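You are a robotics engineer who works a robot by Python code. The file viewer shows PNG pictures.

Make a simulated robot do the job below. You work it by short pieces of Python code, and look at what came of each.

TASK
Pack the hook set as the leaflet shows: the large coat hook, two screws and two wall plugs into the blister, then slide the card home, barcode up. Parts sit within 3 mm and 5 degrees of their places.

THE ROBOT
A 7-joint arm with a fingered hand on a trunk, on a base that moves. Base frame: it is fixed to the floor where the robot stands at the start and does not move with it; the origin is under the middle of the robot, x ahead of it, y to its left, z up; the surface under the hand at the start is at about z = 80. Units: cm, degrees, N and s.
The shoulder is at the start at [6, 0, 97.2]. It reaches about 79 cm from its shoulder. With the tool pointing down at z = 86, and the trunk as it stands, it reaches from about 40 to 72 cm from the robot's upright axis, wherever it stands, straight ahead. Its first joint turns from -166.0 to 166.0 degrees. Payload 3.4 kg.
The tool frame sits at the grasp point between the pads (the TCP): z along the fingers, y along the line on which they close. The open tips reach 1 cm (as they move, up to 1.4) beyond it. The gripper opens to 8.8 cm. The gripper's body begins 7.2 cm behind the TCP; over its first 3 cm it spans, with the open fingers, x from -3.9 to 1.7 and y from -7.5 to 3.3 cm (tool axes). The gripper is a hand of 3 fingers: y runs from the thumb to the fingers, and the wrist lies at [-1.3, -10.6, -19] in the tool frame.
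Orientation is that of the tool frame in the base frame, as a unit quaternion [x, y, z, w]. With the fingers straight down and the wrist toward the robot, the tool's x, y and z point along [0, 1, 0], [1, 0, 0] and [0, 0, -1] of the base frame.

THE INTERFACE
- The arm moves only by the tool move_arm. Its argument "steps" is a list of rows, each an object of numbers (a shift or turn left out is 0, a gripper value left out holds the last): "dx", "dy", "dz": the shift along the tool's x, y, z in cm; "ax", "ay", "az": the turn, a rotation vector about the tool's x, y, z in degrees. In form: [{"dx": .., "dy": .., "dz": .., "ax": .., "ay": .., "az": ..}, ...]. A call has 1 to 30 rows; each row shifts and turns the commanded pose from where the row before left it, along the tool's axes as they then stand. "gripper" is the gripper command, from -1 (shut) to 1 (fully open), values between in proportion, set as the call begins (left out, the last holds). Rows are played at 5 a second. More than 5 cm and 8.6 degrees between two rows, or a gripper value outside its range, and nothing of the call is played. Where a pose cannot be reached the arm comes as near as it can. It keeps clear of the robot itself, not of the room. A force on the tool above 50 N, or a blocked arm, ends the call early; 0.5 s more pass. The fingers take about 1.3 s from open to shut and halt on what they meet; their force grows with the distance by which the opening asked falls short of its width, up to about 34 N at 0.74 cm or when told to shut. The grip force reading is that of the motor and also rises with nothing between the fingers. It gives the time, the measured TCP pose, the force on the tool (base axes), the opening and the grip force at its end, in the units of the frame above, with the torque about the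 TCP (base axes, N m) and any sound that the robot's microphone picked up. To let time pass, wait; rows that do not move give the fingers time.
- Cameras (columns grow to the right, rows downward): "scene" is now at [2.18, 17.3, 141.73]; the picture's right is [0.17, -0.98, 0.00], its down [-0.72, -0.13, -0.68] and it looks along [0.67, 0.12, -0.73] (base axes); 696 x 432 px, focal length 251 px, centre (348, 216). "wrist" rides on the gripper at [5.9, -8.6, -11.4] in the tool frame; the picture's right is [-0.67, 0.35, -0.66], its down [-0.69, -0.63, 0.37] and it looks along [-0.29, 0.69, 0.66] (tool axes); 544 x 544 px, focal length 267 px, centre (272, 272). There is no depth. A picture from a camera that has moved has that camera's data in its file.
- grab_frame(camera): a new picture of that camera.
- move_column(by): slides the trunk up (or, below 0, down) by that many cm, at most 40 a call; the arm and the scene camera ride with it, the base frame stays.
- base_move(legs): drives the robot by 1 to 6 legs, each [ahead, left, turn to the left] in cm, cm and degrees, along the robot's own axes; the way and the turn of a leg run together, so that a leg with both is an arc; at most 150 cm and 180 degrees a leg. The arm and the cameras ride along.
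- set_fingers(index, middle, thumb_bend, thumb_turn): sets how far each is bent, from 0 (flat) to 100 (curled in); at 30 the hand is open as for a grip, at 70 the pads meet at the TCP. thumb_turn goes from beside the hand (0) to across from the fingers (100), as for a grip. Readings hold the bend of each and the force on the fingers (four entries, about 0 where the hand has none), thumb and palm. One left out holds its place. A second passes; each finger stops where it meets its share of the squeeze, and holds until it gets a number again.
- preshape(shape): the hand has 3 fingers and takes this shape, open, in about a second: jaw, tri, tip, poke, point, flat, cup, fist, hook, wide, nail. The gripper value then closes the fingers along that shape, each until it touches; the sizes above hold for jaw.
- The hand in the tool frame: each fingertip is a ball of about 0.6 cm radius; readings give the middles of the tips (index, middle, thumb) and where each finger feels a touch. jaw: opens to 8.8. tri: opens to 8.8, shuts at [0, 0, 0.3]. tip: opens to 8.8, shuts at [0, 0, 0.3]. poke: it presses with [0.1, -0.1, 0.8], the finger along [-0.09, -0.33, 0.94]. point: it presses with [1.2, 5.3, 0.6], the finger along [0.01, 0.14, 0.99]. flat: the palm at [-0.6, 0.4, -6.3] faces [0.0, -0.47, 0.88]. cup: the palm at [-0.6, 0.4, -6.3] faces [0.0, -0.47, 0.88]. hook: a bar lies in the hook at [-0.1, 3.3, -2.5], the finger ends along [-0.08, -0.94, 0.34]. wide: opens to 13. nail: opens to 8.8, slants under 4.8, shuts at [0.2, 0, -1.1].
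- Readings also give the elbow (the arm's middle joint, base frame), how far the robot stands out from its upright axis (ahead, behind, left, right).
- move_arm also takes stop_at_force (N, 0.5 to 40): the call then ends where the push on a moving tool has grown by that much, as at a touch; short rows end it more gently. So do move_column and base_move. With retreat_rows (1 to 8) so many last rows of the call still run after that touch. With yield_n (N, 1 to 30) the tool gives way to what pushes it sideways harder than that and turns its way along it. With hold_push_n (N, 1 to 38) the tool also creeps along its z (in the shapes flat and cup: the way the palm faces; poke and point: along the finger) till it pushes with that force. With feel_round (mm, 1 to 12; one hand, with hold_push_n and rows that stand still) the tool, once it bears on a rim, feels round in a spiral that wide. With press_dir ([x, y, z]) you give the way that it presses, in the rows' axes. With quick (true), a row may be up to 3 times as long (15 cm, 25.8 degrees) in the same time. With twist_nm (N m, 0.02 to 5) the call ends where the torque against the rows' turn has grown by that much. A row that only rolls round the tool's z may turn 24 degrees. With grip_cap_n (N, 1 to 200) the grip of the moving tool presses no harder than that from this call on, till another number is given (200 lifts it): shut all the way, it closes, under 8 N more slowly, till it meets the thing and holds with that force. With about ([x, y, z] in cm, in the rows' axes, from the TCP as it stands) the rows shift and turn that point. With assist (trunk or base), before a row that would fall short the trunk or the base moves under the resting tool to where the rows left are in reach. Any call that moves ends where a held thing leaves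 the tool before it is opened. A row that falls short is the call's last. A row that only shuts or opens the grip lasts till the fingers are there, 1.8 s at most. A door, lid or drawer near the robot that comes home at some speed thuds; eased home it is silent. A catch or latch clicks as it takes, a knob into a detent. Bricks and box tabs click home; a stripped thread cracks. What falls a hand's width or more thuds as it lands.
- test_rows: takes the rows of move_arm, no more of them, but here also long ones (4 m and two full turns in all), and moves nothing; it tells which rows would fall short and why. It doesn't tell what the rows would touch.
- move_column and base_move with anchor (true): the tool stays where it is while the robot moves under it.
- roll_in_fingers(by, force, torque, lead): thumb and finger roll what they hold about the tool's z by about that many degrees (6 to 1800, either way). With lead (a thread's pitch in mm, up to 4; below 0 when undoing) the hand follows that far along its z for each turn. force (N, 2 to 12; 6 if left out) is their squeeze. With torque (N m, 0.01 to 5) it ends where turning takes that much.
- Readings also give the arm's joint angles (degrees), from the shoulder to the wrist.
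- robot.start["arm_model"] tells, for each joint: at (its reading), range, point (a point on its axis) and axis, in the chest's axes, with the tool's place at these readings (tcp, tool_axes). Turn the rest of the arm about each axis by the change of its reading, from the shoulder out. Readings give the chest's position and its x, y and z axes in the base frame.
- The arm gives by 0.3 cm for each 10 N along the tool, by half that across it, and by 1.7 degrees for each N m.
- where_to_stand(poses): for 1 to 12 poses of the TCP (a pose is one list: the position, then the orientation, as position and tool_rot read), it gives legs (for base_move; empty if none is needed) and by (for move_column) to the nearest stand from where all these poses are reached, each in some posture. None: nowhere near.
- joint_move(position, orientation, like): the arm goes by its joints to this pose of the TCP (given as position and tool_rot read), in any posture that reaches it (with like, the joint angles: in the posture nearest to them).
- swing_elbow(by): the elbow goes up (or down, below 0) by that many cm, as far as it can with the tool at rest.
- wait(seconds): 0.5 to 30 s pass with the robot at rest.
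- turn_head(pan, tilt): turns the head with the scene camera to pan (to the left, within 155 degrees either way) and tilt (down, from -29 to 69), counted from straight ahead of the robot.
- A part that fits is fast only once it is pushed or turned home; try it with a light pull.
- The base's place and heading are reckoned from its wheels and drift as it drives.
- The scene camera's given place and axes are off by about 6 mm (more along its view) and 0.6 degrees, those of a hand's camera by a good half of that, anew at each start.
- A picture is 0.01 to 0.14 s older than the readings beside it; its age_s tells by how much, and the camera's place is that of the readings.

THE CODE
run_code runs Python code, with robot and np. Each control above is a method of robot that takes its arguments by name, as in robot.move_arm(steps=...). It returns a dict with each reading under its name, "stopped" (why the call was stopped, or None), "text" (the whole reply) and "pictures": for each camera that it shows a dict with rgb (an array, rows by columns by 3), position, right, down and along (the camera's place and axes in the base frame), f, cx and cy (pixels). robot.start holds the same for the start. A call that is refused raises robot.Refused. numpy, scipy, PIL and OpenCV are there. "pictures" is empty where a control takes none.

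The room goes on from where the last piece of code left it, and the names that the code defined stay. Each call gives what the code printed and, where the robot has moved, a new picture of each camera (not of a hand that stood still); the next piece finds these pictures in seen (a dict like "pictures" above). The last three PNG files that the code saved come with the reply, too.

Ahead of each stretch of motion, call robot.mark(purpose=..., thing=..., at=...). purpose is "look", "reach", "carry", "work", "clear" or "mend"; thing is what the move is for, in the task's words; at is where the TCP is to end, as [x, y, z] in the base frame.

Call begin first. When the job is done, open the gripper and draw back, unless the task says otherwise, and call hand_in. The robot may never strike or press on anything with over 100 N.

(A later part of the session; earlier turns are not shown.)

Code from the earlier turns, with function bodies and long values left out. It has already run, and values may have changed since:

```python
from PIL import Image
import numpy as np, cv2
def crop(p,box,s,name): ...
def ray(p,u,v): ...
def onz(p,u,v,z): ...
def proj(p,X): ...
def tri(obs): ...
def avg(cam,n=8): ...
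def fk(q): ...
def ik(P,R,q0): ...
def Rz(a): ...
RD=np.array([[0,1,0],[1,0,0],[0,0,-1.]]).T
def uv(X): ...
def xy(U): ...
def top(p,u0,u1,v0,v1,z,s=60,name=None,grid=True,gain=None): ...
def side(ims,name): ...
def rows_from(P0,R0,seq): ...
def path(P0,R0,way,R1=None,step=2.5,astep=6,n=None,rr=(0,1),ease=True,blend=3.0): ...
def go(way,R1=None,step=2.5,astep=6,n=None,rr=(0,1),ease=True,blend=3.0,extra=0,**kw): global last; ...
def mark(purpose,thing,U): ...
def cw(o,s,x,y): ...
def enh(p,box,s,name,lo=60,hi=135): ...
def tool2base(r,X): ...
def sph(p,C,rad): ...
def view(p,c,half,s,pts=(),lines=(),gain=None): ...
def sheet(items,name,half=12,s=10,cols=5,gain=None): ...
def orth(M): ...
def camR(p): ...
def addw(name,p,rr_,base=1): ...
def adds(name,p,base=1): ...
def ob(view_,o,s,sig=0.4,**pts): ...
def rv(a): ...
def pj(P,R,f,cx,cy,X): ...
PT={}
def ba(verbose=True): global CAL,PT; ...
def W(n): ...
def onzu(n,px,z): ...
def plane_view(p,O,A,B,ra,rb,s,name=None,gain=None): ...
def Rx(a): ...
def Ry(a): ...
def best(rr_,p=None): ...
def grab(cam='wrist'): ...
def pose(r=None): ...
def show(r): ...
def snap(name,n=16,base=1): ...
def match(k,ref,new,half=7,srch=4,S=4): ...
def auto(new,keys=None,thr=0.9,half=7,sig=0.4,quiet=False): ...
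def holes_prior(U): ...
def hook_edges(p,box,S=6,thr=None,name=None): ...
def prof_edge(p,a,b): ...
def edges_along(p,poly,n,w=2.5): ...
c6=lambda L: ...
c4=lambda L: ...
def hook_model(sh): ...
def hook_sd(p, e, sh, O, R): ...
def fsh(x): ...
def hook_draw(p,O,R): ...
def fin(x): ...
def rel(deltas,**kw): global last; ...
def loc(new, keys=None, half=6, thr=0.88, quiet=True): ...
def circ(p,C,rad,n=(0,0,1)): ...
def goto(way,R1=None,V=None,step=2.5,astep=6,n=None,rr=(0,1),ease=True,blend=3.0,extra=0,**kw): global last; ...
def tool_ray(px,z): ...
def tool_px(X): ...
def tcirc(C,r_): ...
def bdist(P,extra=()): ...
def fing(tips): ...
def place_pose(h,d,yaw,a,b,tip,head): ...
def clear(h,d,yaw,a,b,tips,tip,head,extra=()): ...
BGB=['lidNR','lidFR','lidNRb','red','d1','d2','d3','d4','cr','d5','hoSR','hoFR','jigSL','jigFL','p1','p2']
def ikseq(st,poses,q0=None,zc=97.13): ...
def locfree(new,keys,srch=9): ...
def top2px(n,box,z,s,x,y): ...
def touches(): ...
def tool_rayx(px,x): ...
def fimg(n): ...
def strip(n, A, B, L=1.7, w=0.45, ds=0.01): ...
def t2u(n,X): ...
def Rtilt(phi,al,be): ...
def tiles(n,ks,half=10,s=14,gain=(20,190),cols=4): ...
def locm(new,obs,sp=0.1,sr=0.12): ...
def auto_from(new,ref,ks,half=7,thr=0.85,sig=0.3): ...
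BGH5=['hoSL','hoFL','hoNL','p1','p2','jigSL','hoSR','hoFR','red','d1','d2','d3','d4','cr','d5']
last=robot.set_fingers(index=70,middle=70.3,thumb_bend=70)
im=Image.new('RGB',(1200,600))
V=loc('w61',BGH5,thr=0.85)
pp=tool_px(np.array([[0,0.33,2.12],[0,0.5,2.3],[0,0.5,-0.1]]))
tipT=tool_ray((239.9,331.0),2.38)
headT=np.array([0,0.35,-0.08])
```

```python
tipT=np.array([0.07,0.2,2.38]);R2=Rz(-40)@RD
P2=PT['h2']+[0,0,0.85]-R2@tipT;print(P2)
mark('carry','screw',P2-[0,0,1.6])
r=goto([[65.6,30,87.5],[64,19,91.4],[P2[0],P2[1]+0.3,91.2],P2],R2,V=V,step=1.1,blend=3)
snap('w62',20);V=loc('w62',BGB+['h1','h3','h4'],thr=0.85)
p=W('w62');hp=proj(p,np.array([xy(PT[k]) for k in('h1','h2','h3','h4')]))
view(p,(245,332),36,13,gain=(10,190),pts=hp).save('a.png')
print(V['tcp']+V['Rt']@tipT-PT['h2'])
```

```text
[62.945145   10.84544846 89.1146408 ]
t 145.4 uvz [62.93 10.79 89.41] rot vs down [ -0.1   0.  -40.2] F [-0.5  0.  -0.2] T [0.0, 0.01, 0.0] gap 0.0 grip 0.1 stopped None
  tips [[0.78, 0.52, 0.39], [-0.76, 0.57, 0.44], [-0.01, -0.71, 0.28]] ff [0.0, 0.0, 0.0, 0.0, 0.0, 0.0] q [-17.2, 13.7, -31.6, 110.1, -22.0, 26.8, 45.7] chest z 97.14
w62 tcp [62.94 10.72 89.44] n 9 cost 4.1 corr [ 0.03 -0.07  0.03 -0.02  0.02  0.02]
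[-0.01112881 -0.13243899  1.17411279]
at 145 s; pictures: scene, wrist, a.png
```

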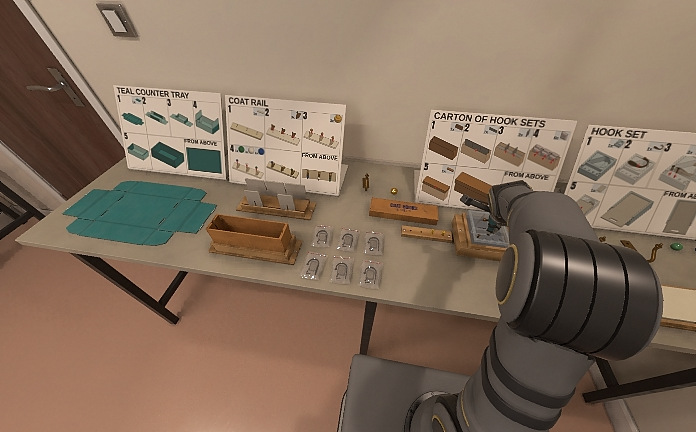

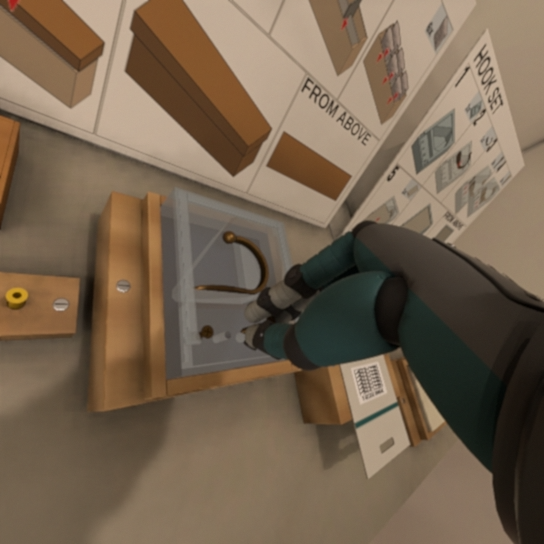

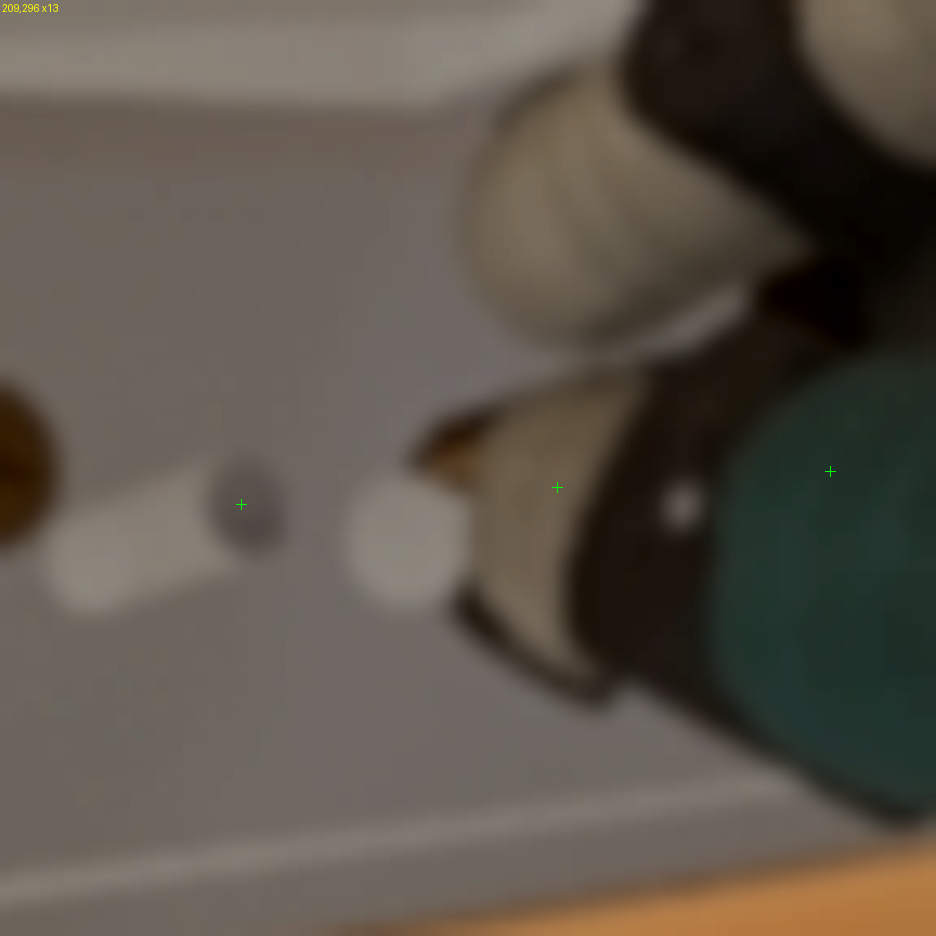

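```python
Hh=onzu('w62',(227.9,335.0),85.88);print(Hh,PT['h2'])
Hh=(Hh+PT['h2'])/2
tipT=tool_ray((240.4,331.6),2.38);print(tipT)
d=Hh+[0,0,0.4]-(V['tcp']+V['Rt']@tipT);print(d)
r=rel([d*[0.7,0.7,0.35],d*[0.3,0.3,0.35],d*[0,0,0.3]])
snap('w63',20);V=loc('w63',BGB,thr=0.85)
p=W('w63');hp=proj(p,np.array([xy(Hh)]))
view(p,(238,332),20,24,gain=(10,170),pts=hp).save('a.png')
print(V['tcp']+V['Rt']@tipT-Hh)
```

```text
[63.12910997 10.74740382 85.88      ] [63.14334902 10.77051405 85.8846408 ]
[0.01896606 0.19330485 2.38      ]
[ 0.04202635  0.15558223 -0.77655738]
t 146.3 uvz [62.87 10.94 88.71] rot vs down [ -0.1   0.1 -40.1] F [-0.8 -0.1 -0.3] T [0.03, 0.01, -0.03] gap 0.0 grip 0.0 stopped None
  tips [[0.78, 0.52, 0.39], [-0.76, 0.57, 0.44], [-0.01, -0.71, 0.28]] ff [0.1, 0.0, 0.0, 0.0, 0.1, 0.1] q [-17.5, 14.5, -31.8, 110.7, -22.3, 25.6, 46.5] chest z 97.14
w63 tcp [62.92 10.84 88.73] n 9 cost 4.9 corr [ 0.08 -0.08  0.01 -0.02  0.04  0.01]
[-0.05985322 -0.03002992  0.46254226]
at 146 s; pictures: scene, wrist, a.png
```

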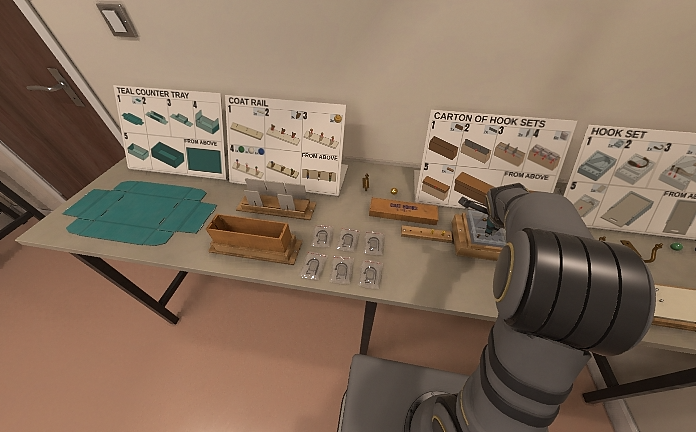

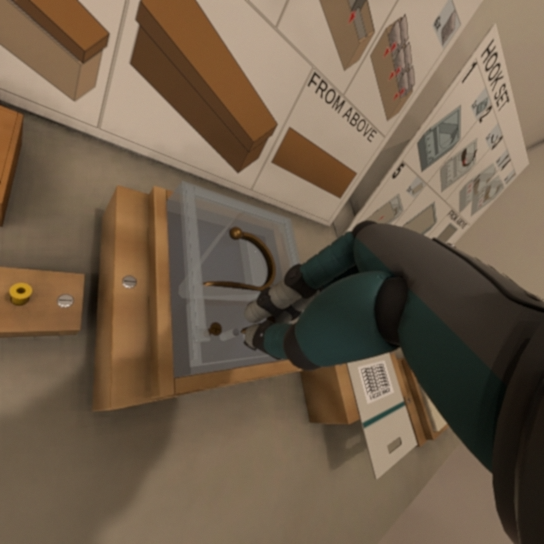

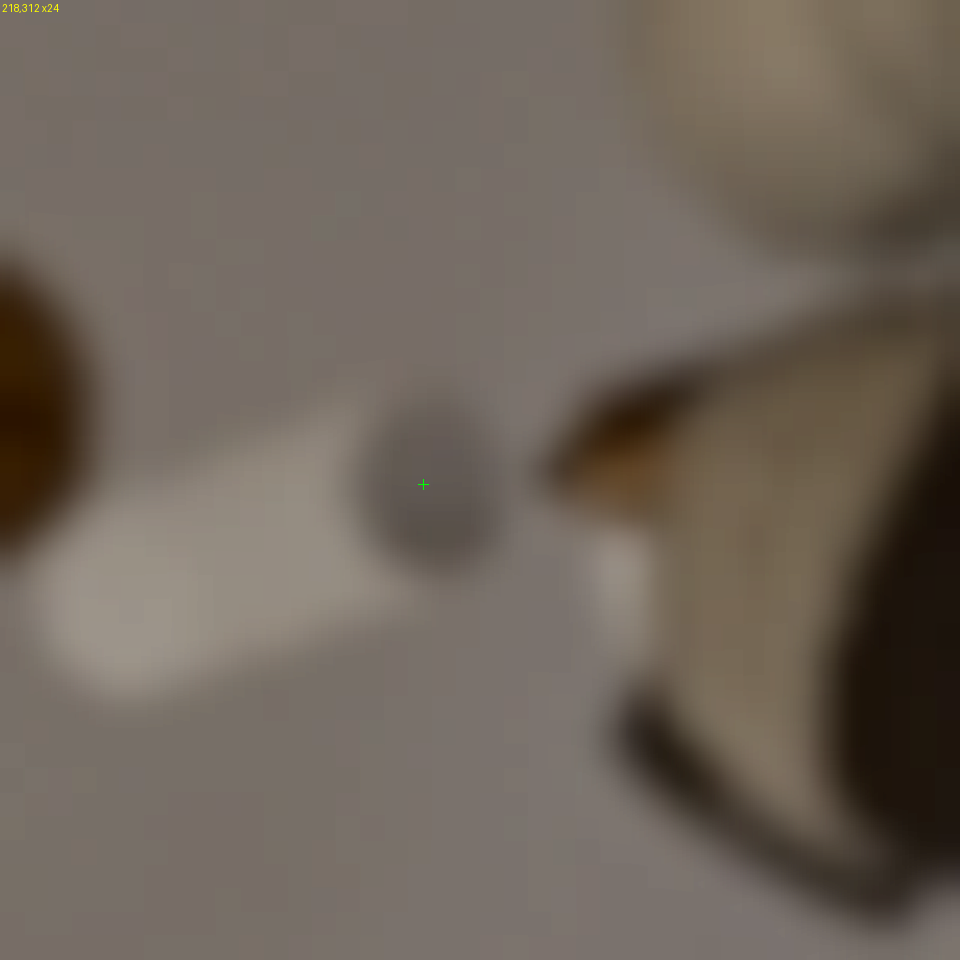

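```python
r=rel([[0.06,0.01,-0.15],[0.03,0,-0.2],[0,0,-0.2],[0,0,-0.2]],stop_at_force=1.8)
snap('w64',20);V=loc('w64',BGB,thr=0.85)
p=W('w64');hp=proj(p,np.array([xy(Hh)]))
view(p,(254,326),24,20,gain=(10,150),pts=hp).save('a.png')
print(V['tcp']+V['Rt']@tipT-Hh)
```

```text
t 147.7 uvz [63.08 10.95 87.77] rot vs down [ -0.1  -0.  -40.1] F [ 1.   0.1 -1.2] T [-0.01, 0.02, 0.02] gap 0.0 grip 0.0 stopped None
  tips [[0.78, 0.52, 0.39], [-0.76, 0.57, 0.44], [-0.01, -0.71, 0.28]] ff [0.0, 0.0, 0.0, 0.1, 0.0, 0.0] q [-17.4, 15.9, -31.8, 111.1, -22.3, 24.1, 47.2] chest z 97.14
w64 tcp [63.07 10.85 87.75] n 9 cost 4.9 corr [ 0.02 -0.1  -0.03 -0.04  0.05 -0.  ]
[ 0.09344065 -0.02385956 -0.51704121]
at 148 s; pictures: scene, wrist, a.png
```

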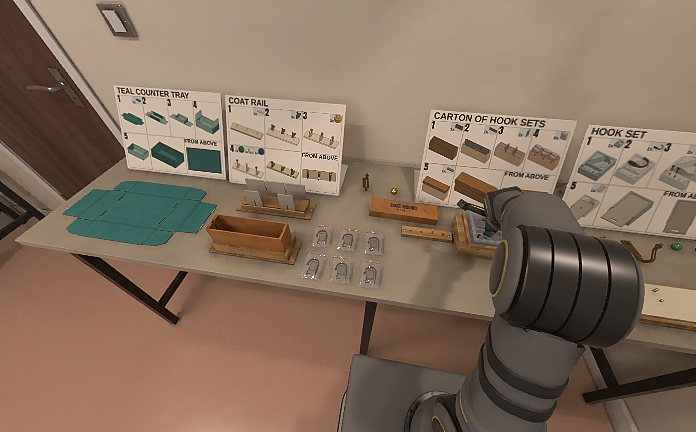

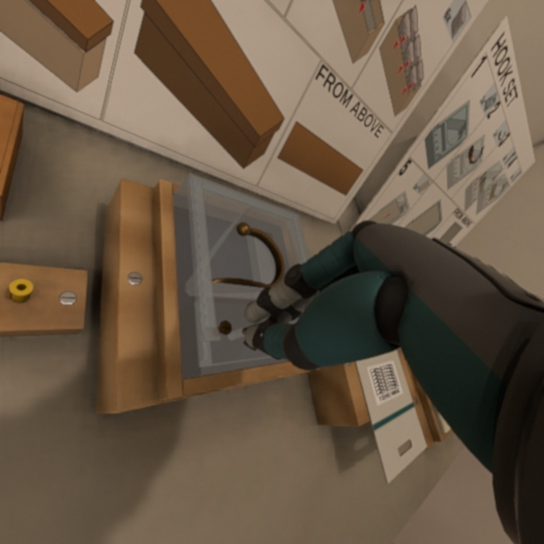

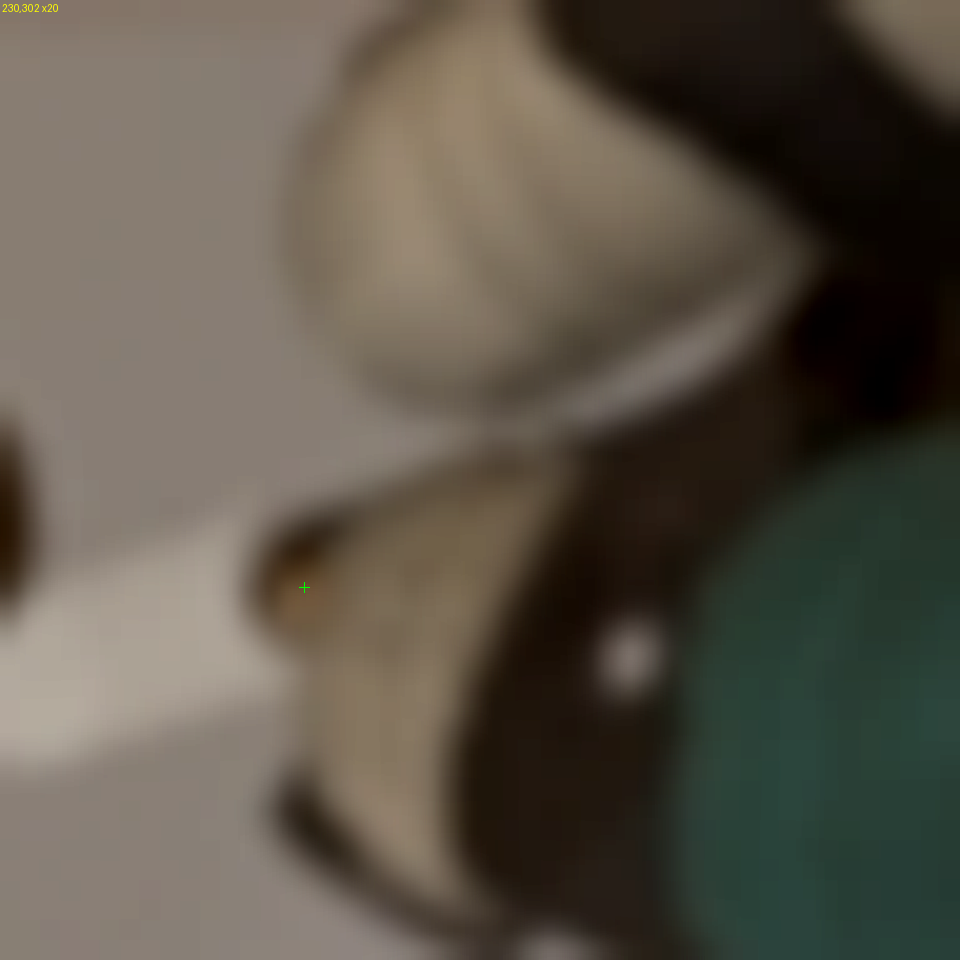

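```python
im=Image.new('RGB',(1200,1200))
im.paste(view(W('w63'),(270,320),15,20,gain=(0,80)),(0,0))
im.paste(view(W('w64'),(270,320),15,20,gain=(0,80)),(600,0))
im.paste(view(W('w63'),(243,331),15,20,gain=(20,150)),(0,600))
im.paste(view(W('w64'),(243,331),15,20,gain=(20,150),pts=hp),(600,600));im.save('a.png')
```

```text
at 148 s; pictures: a.png
```

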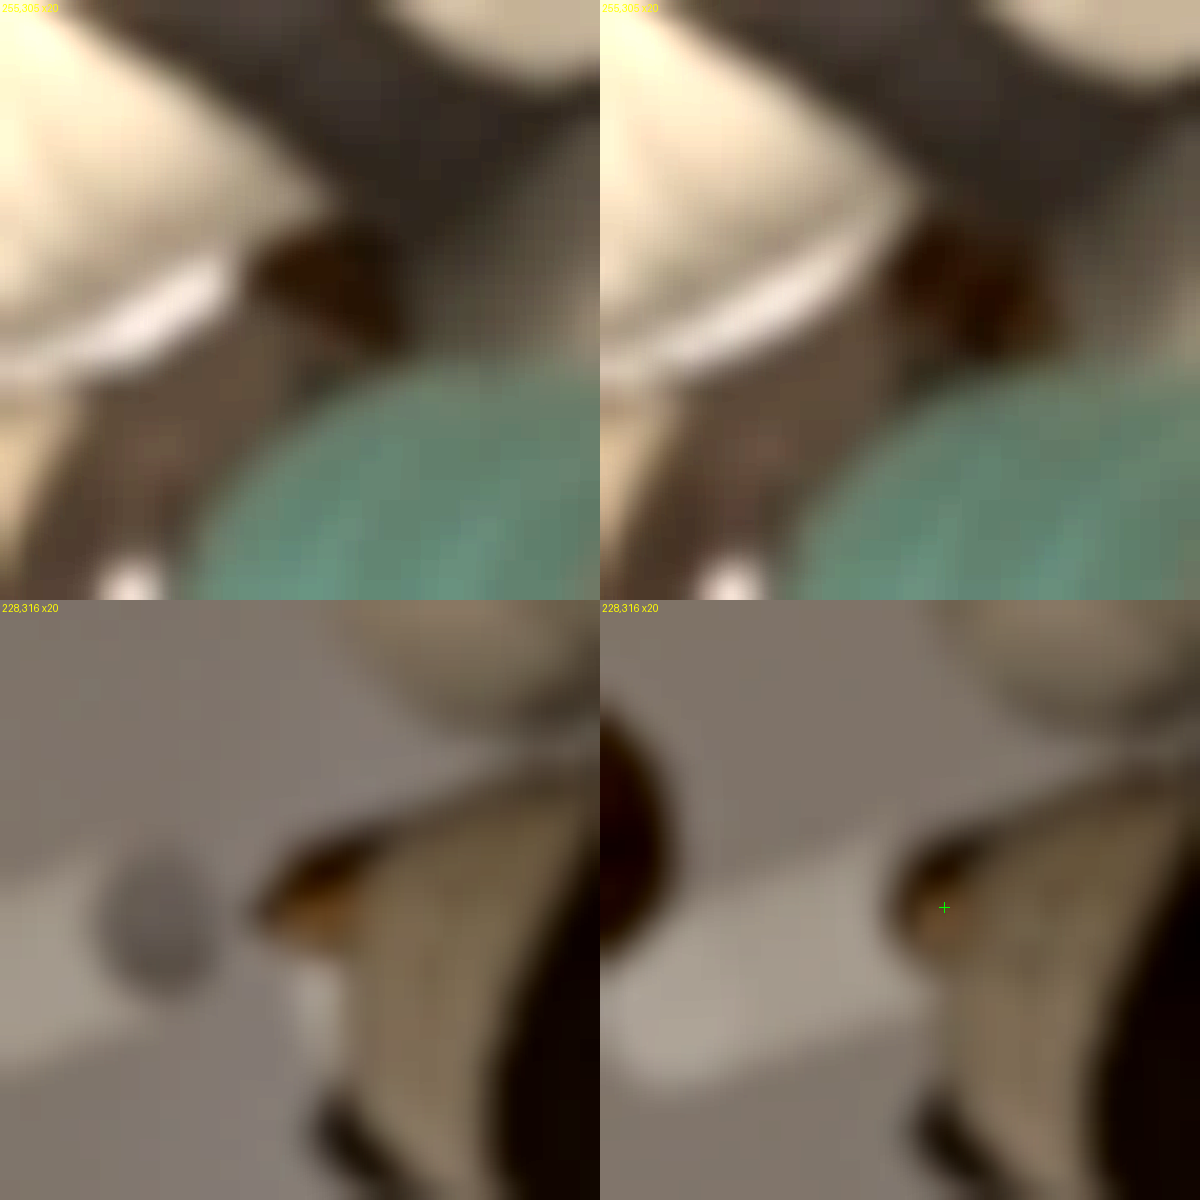

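```python
r=rel([[-0.08,0.02,-0.03],[-0.06,0.02,-0.1],[0,0,-0.1]],stop_at_force=1.8)
snap('w65',20);V=loc('w65',BGB,thr=0.85)
p=W('w65');hp=proj(p,np.array([xy(Hh)]))
print(V['tcp']+V['Rt']@tipT-Hh)
im=Image.new('RGB',(1200,1200))
im.paste(view(W('w64'),(270,320),15,20,gain=(0,80)),(0,0))
im.paste(view(W('w65'),(270,320),15,20,gain=(0,80)),(600,0))
im.paste(view(W('w64'),(243,331),15,20,gain=(20,150)),(0,600))
im.paste(view(W('w65'),(243,331),15,20,gain=(20,150),pts=hp),(600,600));im.save('a.png')
```

```text
t 148.7 uvz [62.94 10.93 87.57] rot vs down [ -0.2  -0.  -40.1] F [-0.8 -1.   0. ] T [-0.04, -0.02, 0.0] gap 0.0 grip 0.1 stopped None
  tips [[0.78, 0.52, 0.39], [-0.76, 0.57, 0.44], [-0.01, -0.71, 0.28]] ff [0.0, 0.0, 0.1, 0.0, 0.0, 0.1] q [-17.7, 15.8, -32.0, 111.5, -22.6, 23.8, 47.6] chest z 97.14
w65 tcp [62.95 10.9  87.62] n 10 cost 13.8 corr [ 0.02 -0.02  0.05 -0.02  0.01  0.03]
[-0.02337242  0.02735217 -0.64604513]
at 149 s; pictures: scene, wrist, a.png
```

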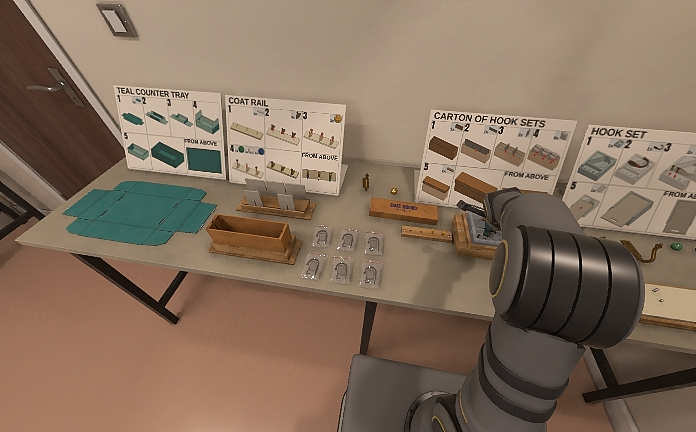

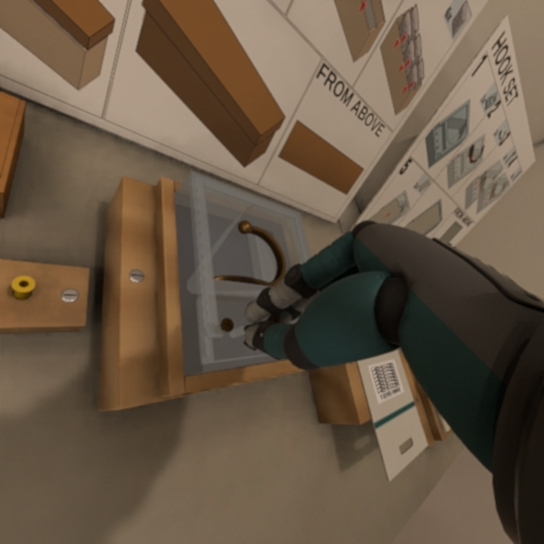

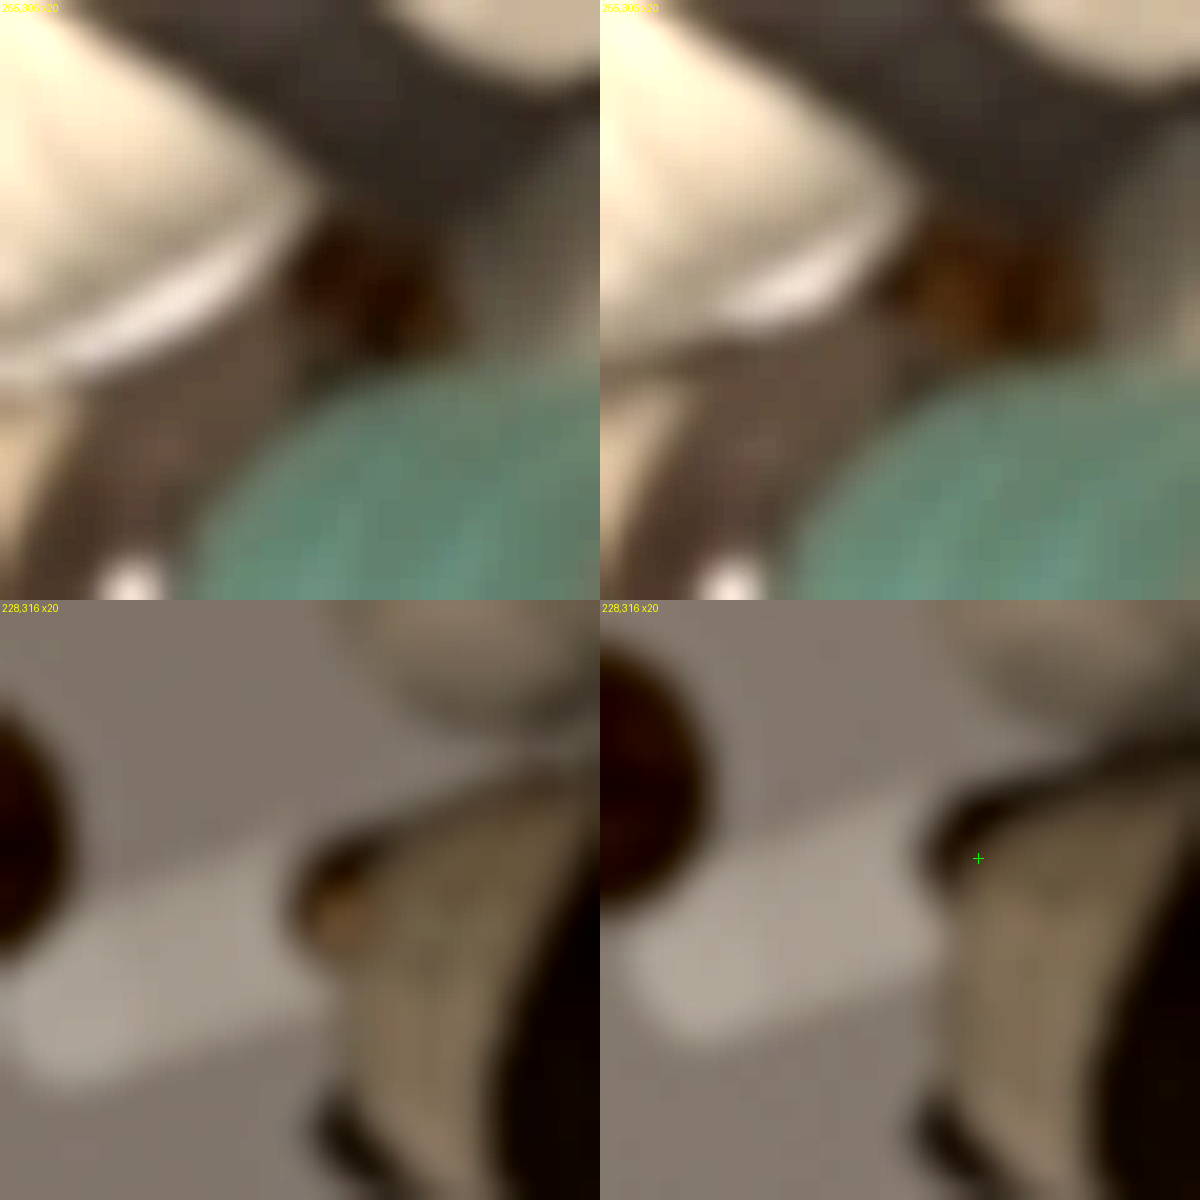

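```python
mark('mend','screw',[63.04,10.92,87.5])
r=rel([[0.0,0,0.25],[0.05,0.02,0.25],[0.05,0.01,0.15]])
snap('w66',24);V=loc('w66',BGB,thr=0.85)
p=W('w66');hp=proj(p,np.array([xy(Hh)]))
print(V['tcp']+V['Rt']@tipT-Hh)
im=Image.new('RGB',(1200,1200))
im.paste(view(W('w63'),(270,320),15,20,gain=(0,80)),(0,0))
im.paste(view(W('w66'),(270,320),15,20,gain=(0,80)),(600,0))
im.paste(view(W('w63'),(243,331),15,20,gain=(20,150)),(0,600))
im.paste(view(W('w66'),(243,331),15,20,gain=(20,150),pts=hp),(600,600));im.save('a.png')
```

```text
t 149.9 uvz [62.9  10.95 88.13] rot vs down [ -0.1   0.  -40.1] F [-0.2  0.8  0. ] T [0.0, 0.02, -0.01] gap 0.0 grip 0.0 stopped None
  tips [[0.78, 0.52, 0.39], [-0.76, 0.57, 0.44], [-0.01, -0.71, 0.28]] ff [0.0, 0.0, 0.0, 0.0, 0.1, 0.0] q [-17.7, 15.1, -31.9, 111.1, -22.5, 24.8, 47.2] chest z 97.14
w66 tcp [62.97 10.95 88.2 ] n 10 cost 15.2 corr [ 0.07  0.02  0.07 -0.01  0.    0.03]
[-0.00902379  0.07455422 -0.05943161]
at 150 s; pictures: scene, wrist, a.png
```

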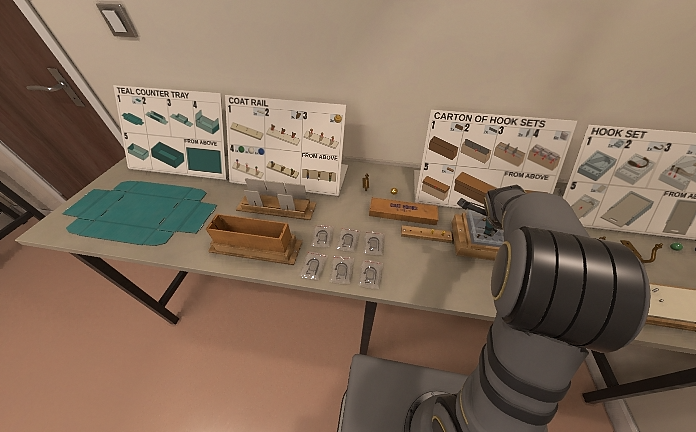

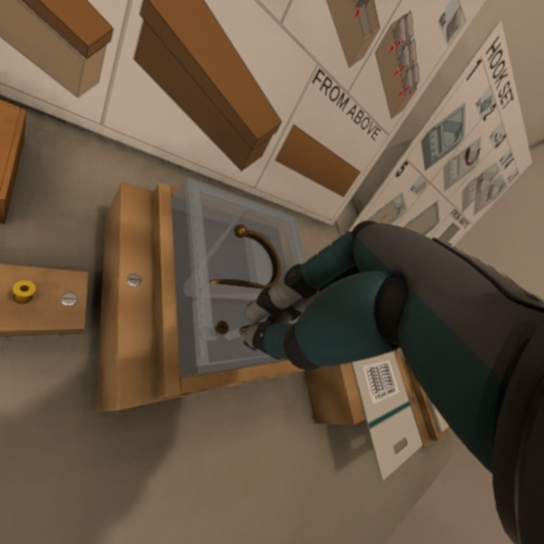

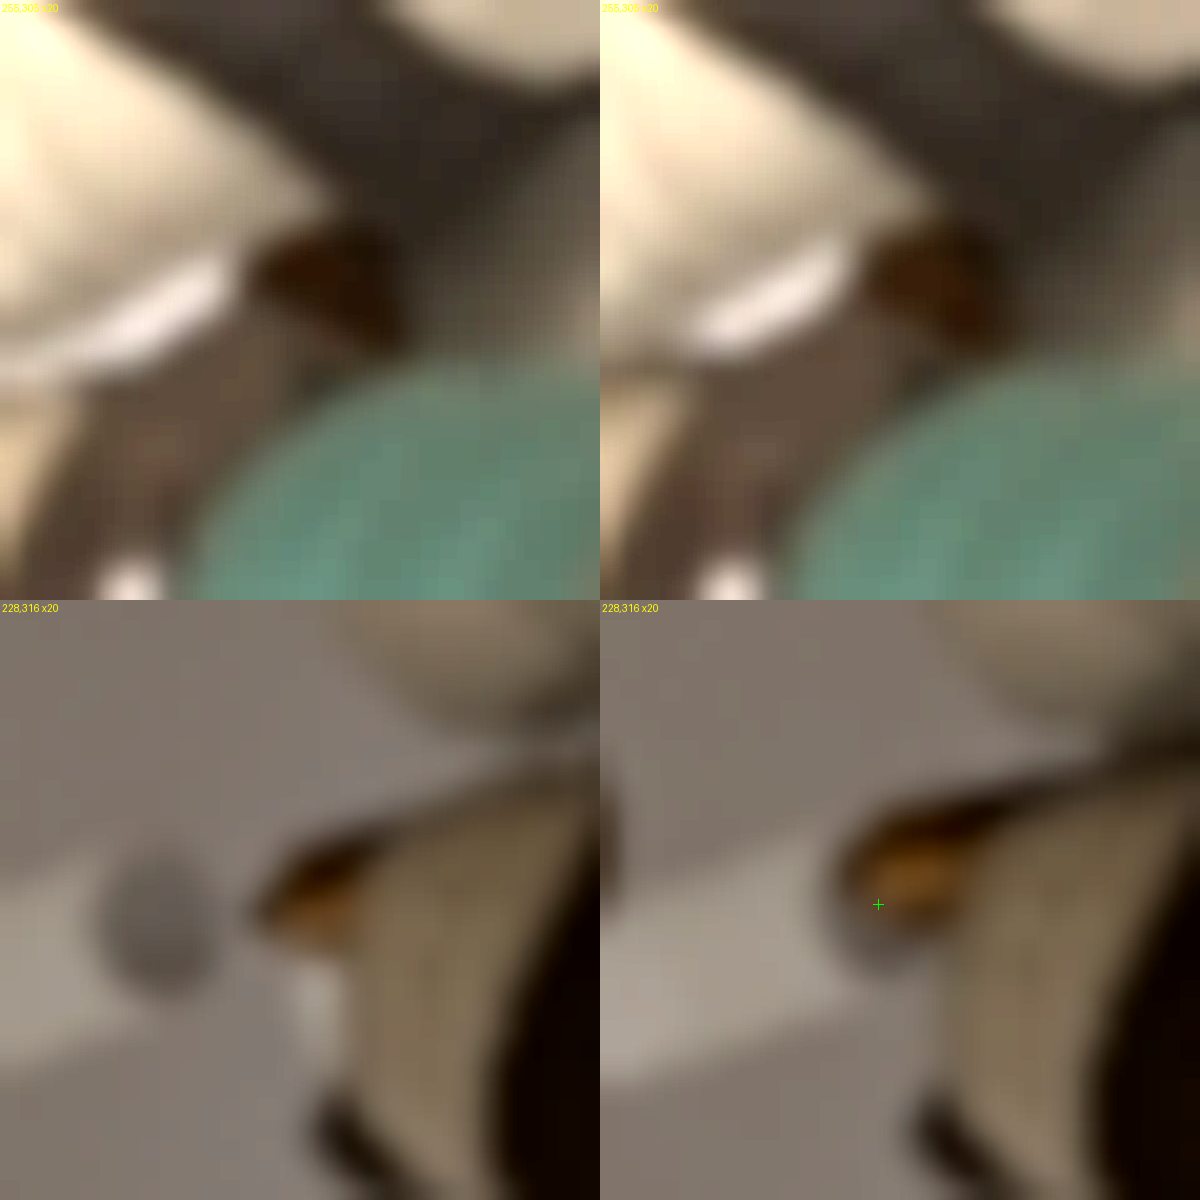

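```python
r=rel([[-0.08,-0.02,-0.12],[-0.05,-0.01,-0.15],[0,0,-0.15]],stop_at_force=1.8)
def chk(n,ref='w66'):
    global V
    snap(n,24);V=loc(n,BGB,thr=0.85)
    p=W(n);hp=proj(p,np.array([xy(Hh)]))
    print(V['tcp']+V['Rt']@tipT-Hh,hp)
    im=Image.new('RGB',(1200,1200))
    im.paste(view(W(ref),(270,320),15,20,gain=(0,80)),(0,0))
    im.paste(view(p,(270,320),15,20,gain=(0,80)),(600,0))
    im.paste(view(W(ref),(243,331),15,20,gain=(20,150)),(0,600))
    im.paste(view(p,(243,331),15,20,gain=(20,150),pts=hp),(600,600));im.save('a.png')
chk('w67')
```

```text
t 150.9 uvz [62.81 10.96 87.75] rot vs down [ -0.2   0.  -40.1] F [-0.5 -0.2 -0.5] T [-0.01, 0.05, -0.01] gap 0.0 grip 0.1 stopped None
  tips [[0.78, 0.52, 0.39], [-0.76, 0.57, 0.44], [-0.01, -0.71, 0.28]] ff [0.0, 0.0, 0.1, 0.1, 0.0, 0.1] q [-17.8, 15.4, -32.1, 111.7, -22.8, 24.0, 47.6] chest z 97.14
w67 tcp [62.84 10.91 87.76] n 10 cost 12.3 corr [ 0.04 -0.04  0.01 -0.03  0.01 -0.01]
[-0.13925675  0.03094034 -0.49885739] [[245.30596345 327.55843   ]]
at 151 s; pictures: scene, wrist, a.png
```

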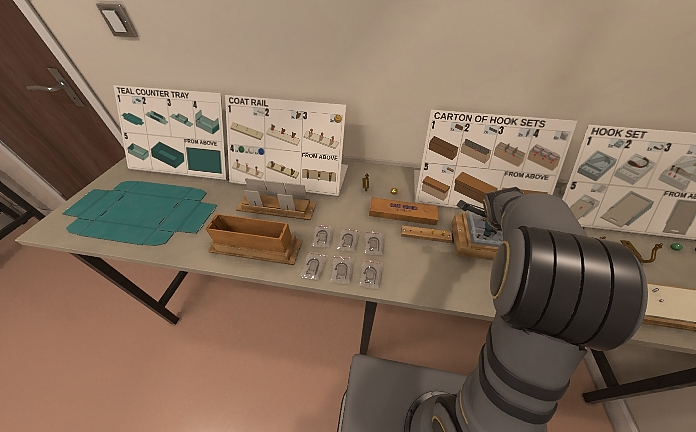

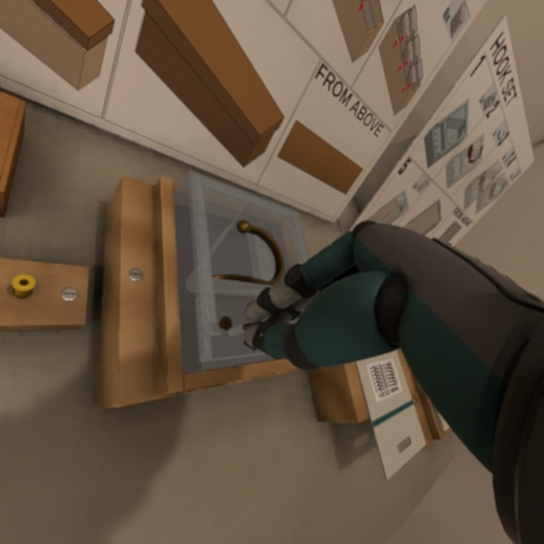

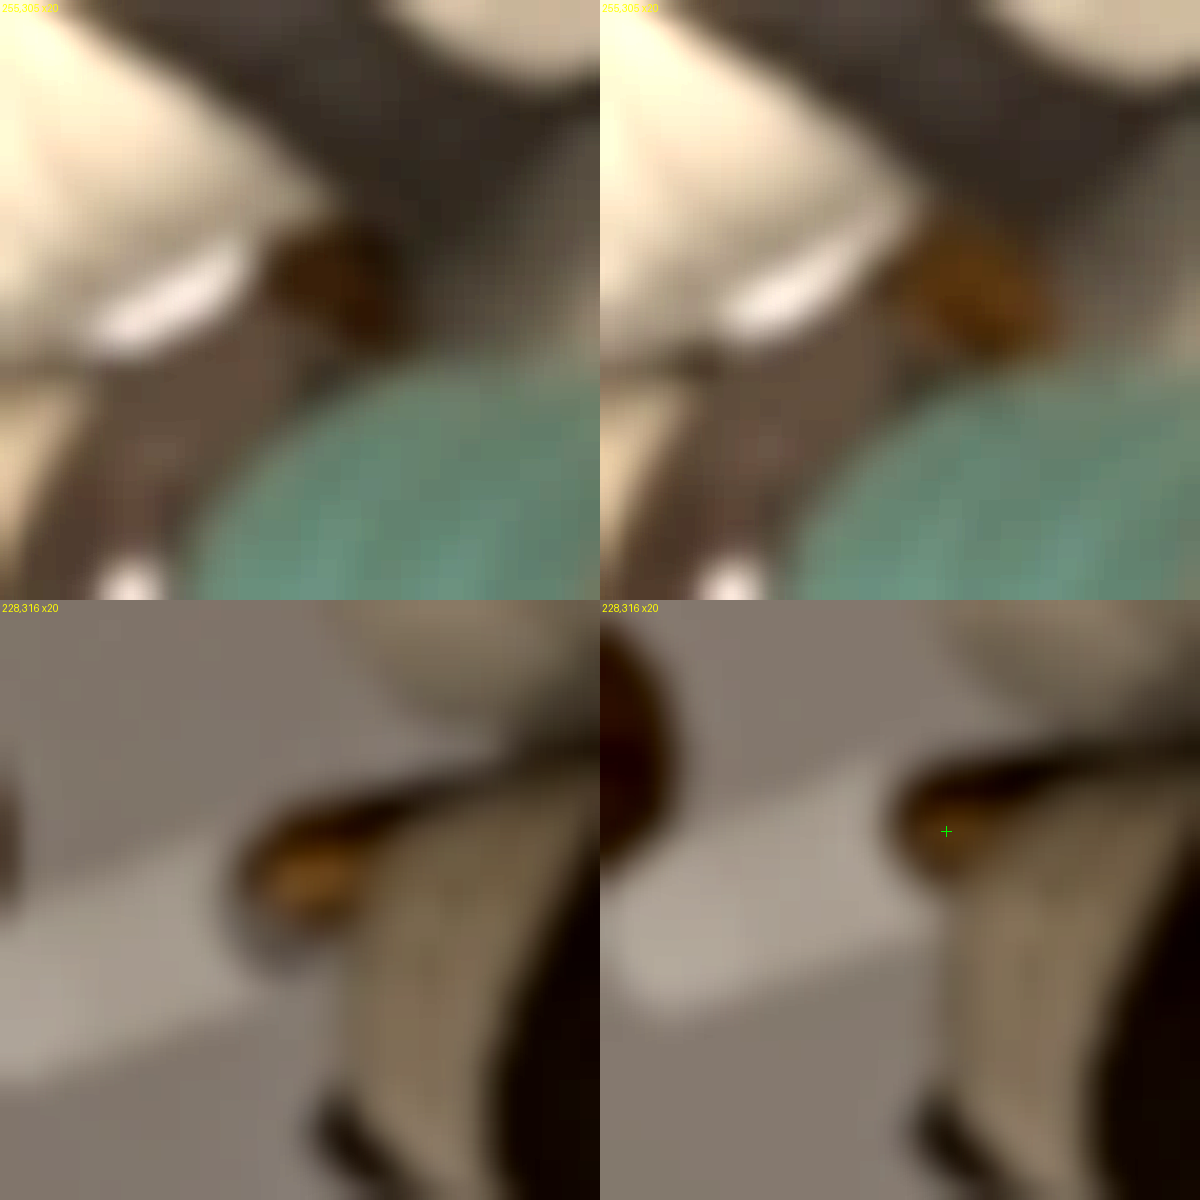

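```python
mark('work','screw',[62.93,10.9,87.25])
last=robot.set_fingers(index=71.5,middle=71.7,thumb_bend=71.3);show(last);print(last['bend'])
chk('w68','w67')
```

```text
t 151.8 uvz [62.81 10.96 87.75] rot vs down [ -0.2   0.  -40.1] F [-0.5 -0.5 -0.7] T [0.02, 0.01, -0.02] gap 0.0 grip 0.3 stopped None
  tips [[0.78, 0.52, 0.39], [-0.81, 0.46, 0.28], [0.08, -0.49, 0.18]] ff [0.2, 0.1, 0.0, 0.0, 0.2, 0.0] q [-17.8, 15.4, -32.1, 111.7, -22.8, 24.0, 47.6] chest z 97.14
  >> mean force: [-0.14, -0.04, -0.14]
[66.0, 71.0, 72.0, 100.0]
w68 tcp [62.83 10.91 87.76] n 10 cost 12.3 corr [ 0.03 -0.04  0.01 -0.02  0.   -0.02]
[-0.14928229  0.0350855  -0.49763655] [[245.32495707 327.39517644]]
at 152 s; pictures: scene, wrist, a.png
```

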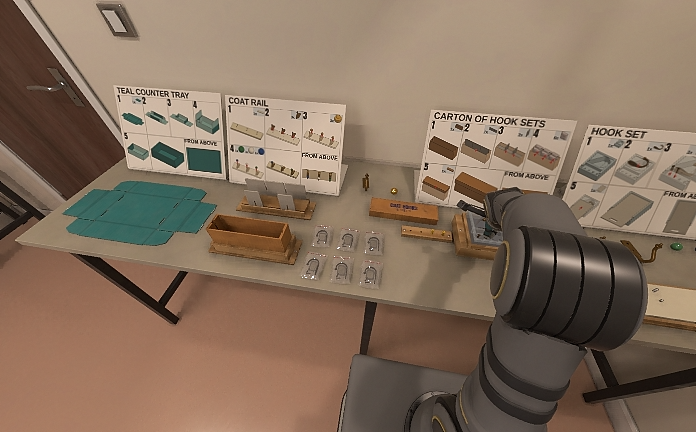

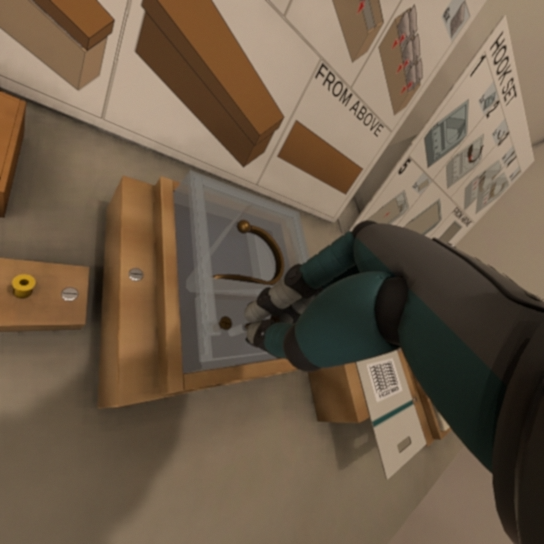

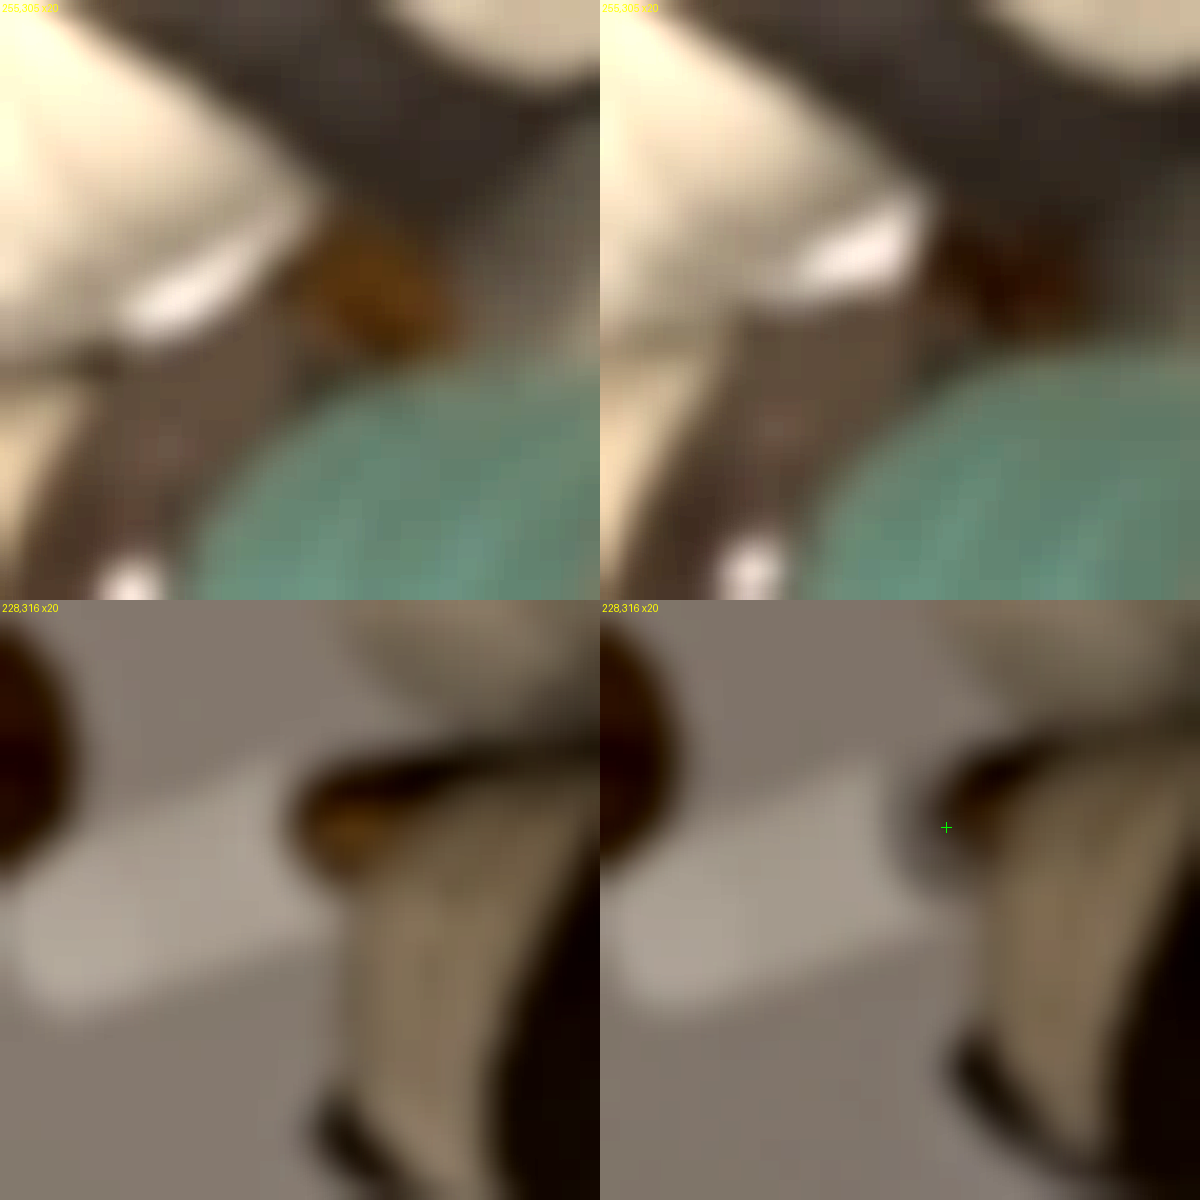

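```python
r=rel([[0.07,0.03,-0.1],[0.04,0.02,-0.12],[0,0,-0.13]],stop_at_force=2.5)
chk('w69','w68')
```

```text
t 153.0 uvz [62.84 10.86 87.5 ] rot vs down [ -0.1  -0.  -40.1] F [ 0.3 -0.5  0.1] T [-0.02, -0.02, 0.03] gap 0.0 grip 0.1 stopped None
  tips [[0.78, 0.52, 0.39], [-0.81, 0.46, 0.28], [0.08, -0.49, 0.18]] ff [0.2, 0.1, 0.0, 0.1, 0.2, 0.0] q [-17.5, 15.9, -32.0, 111.6, -22.5, 23.6, 47.4] chest z 97.14
w69 tcp [62.92 10.84 87.51] n 10 cost 13.5 corr [ 0.09 -0.    0.   -0.04  0.02  0.03]
[-0.06049244 -0.03931656 -0.75683008] [[247.07550912 327.93360906]]
at 153 s; pictures: scene, wrist, a.png
```

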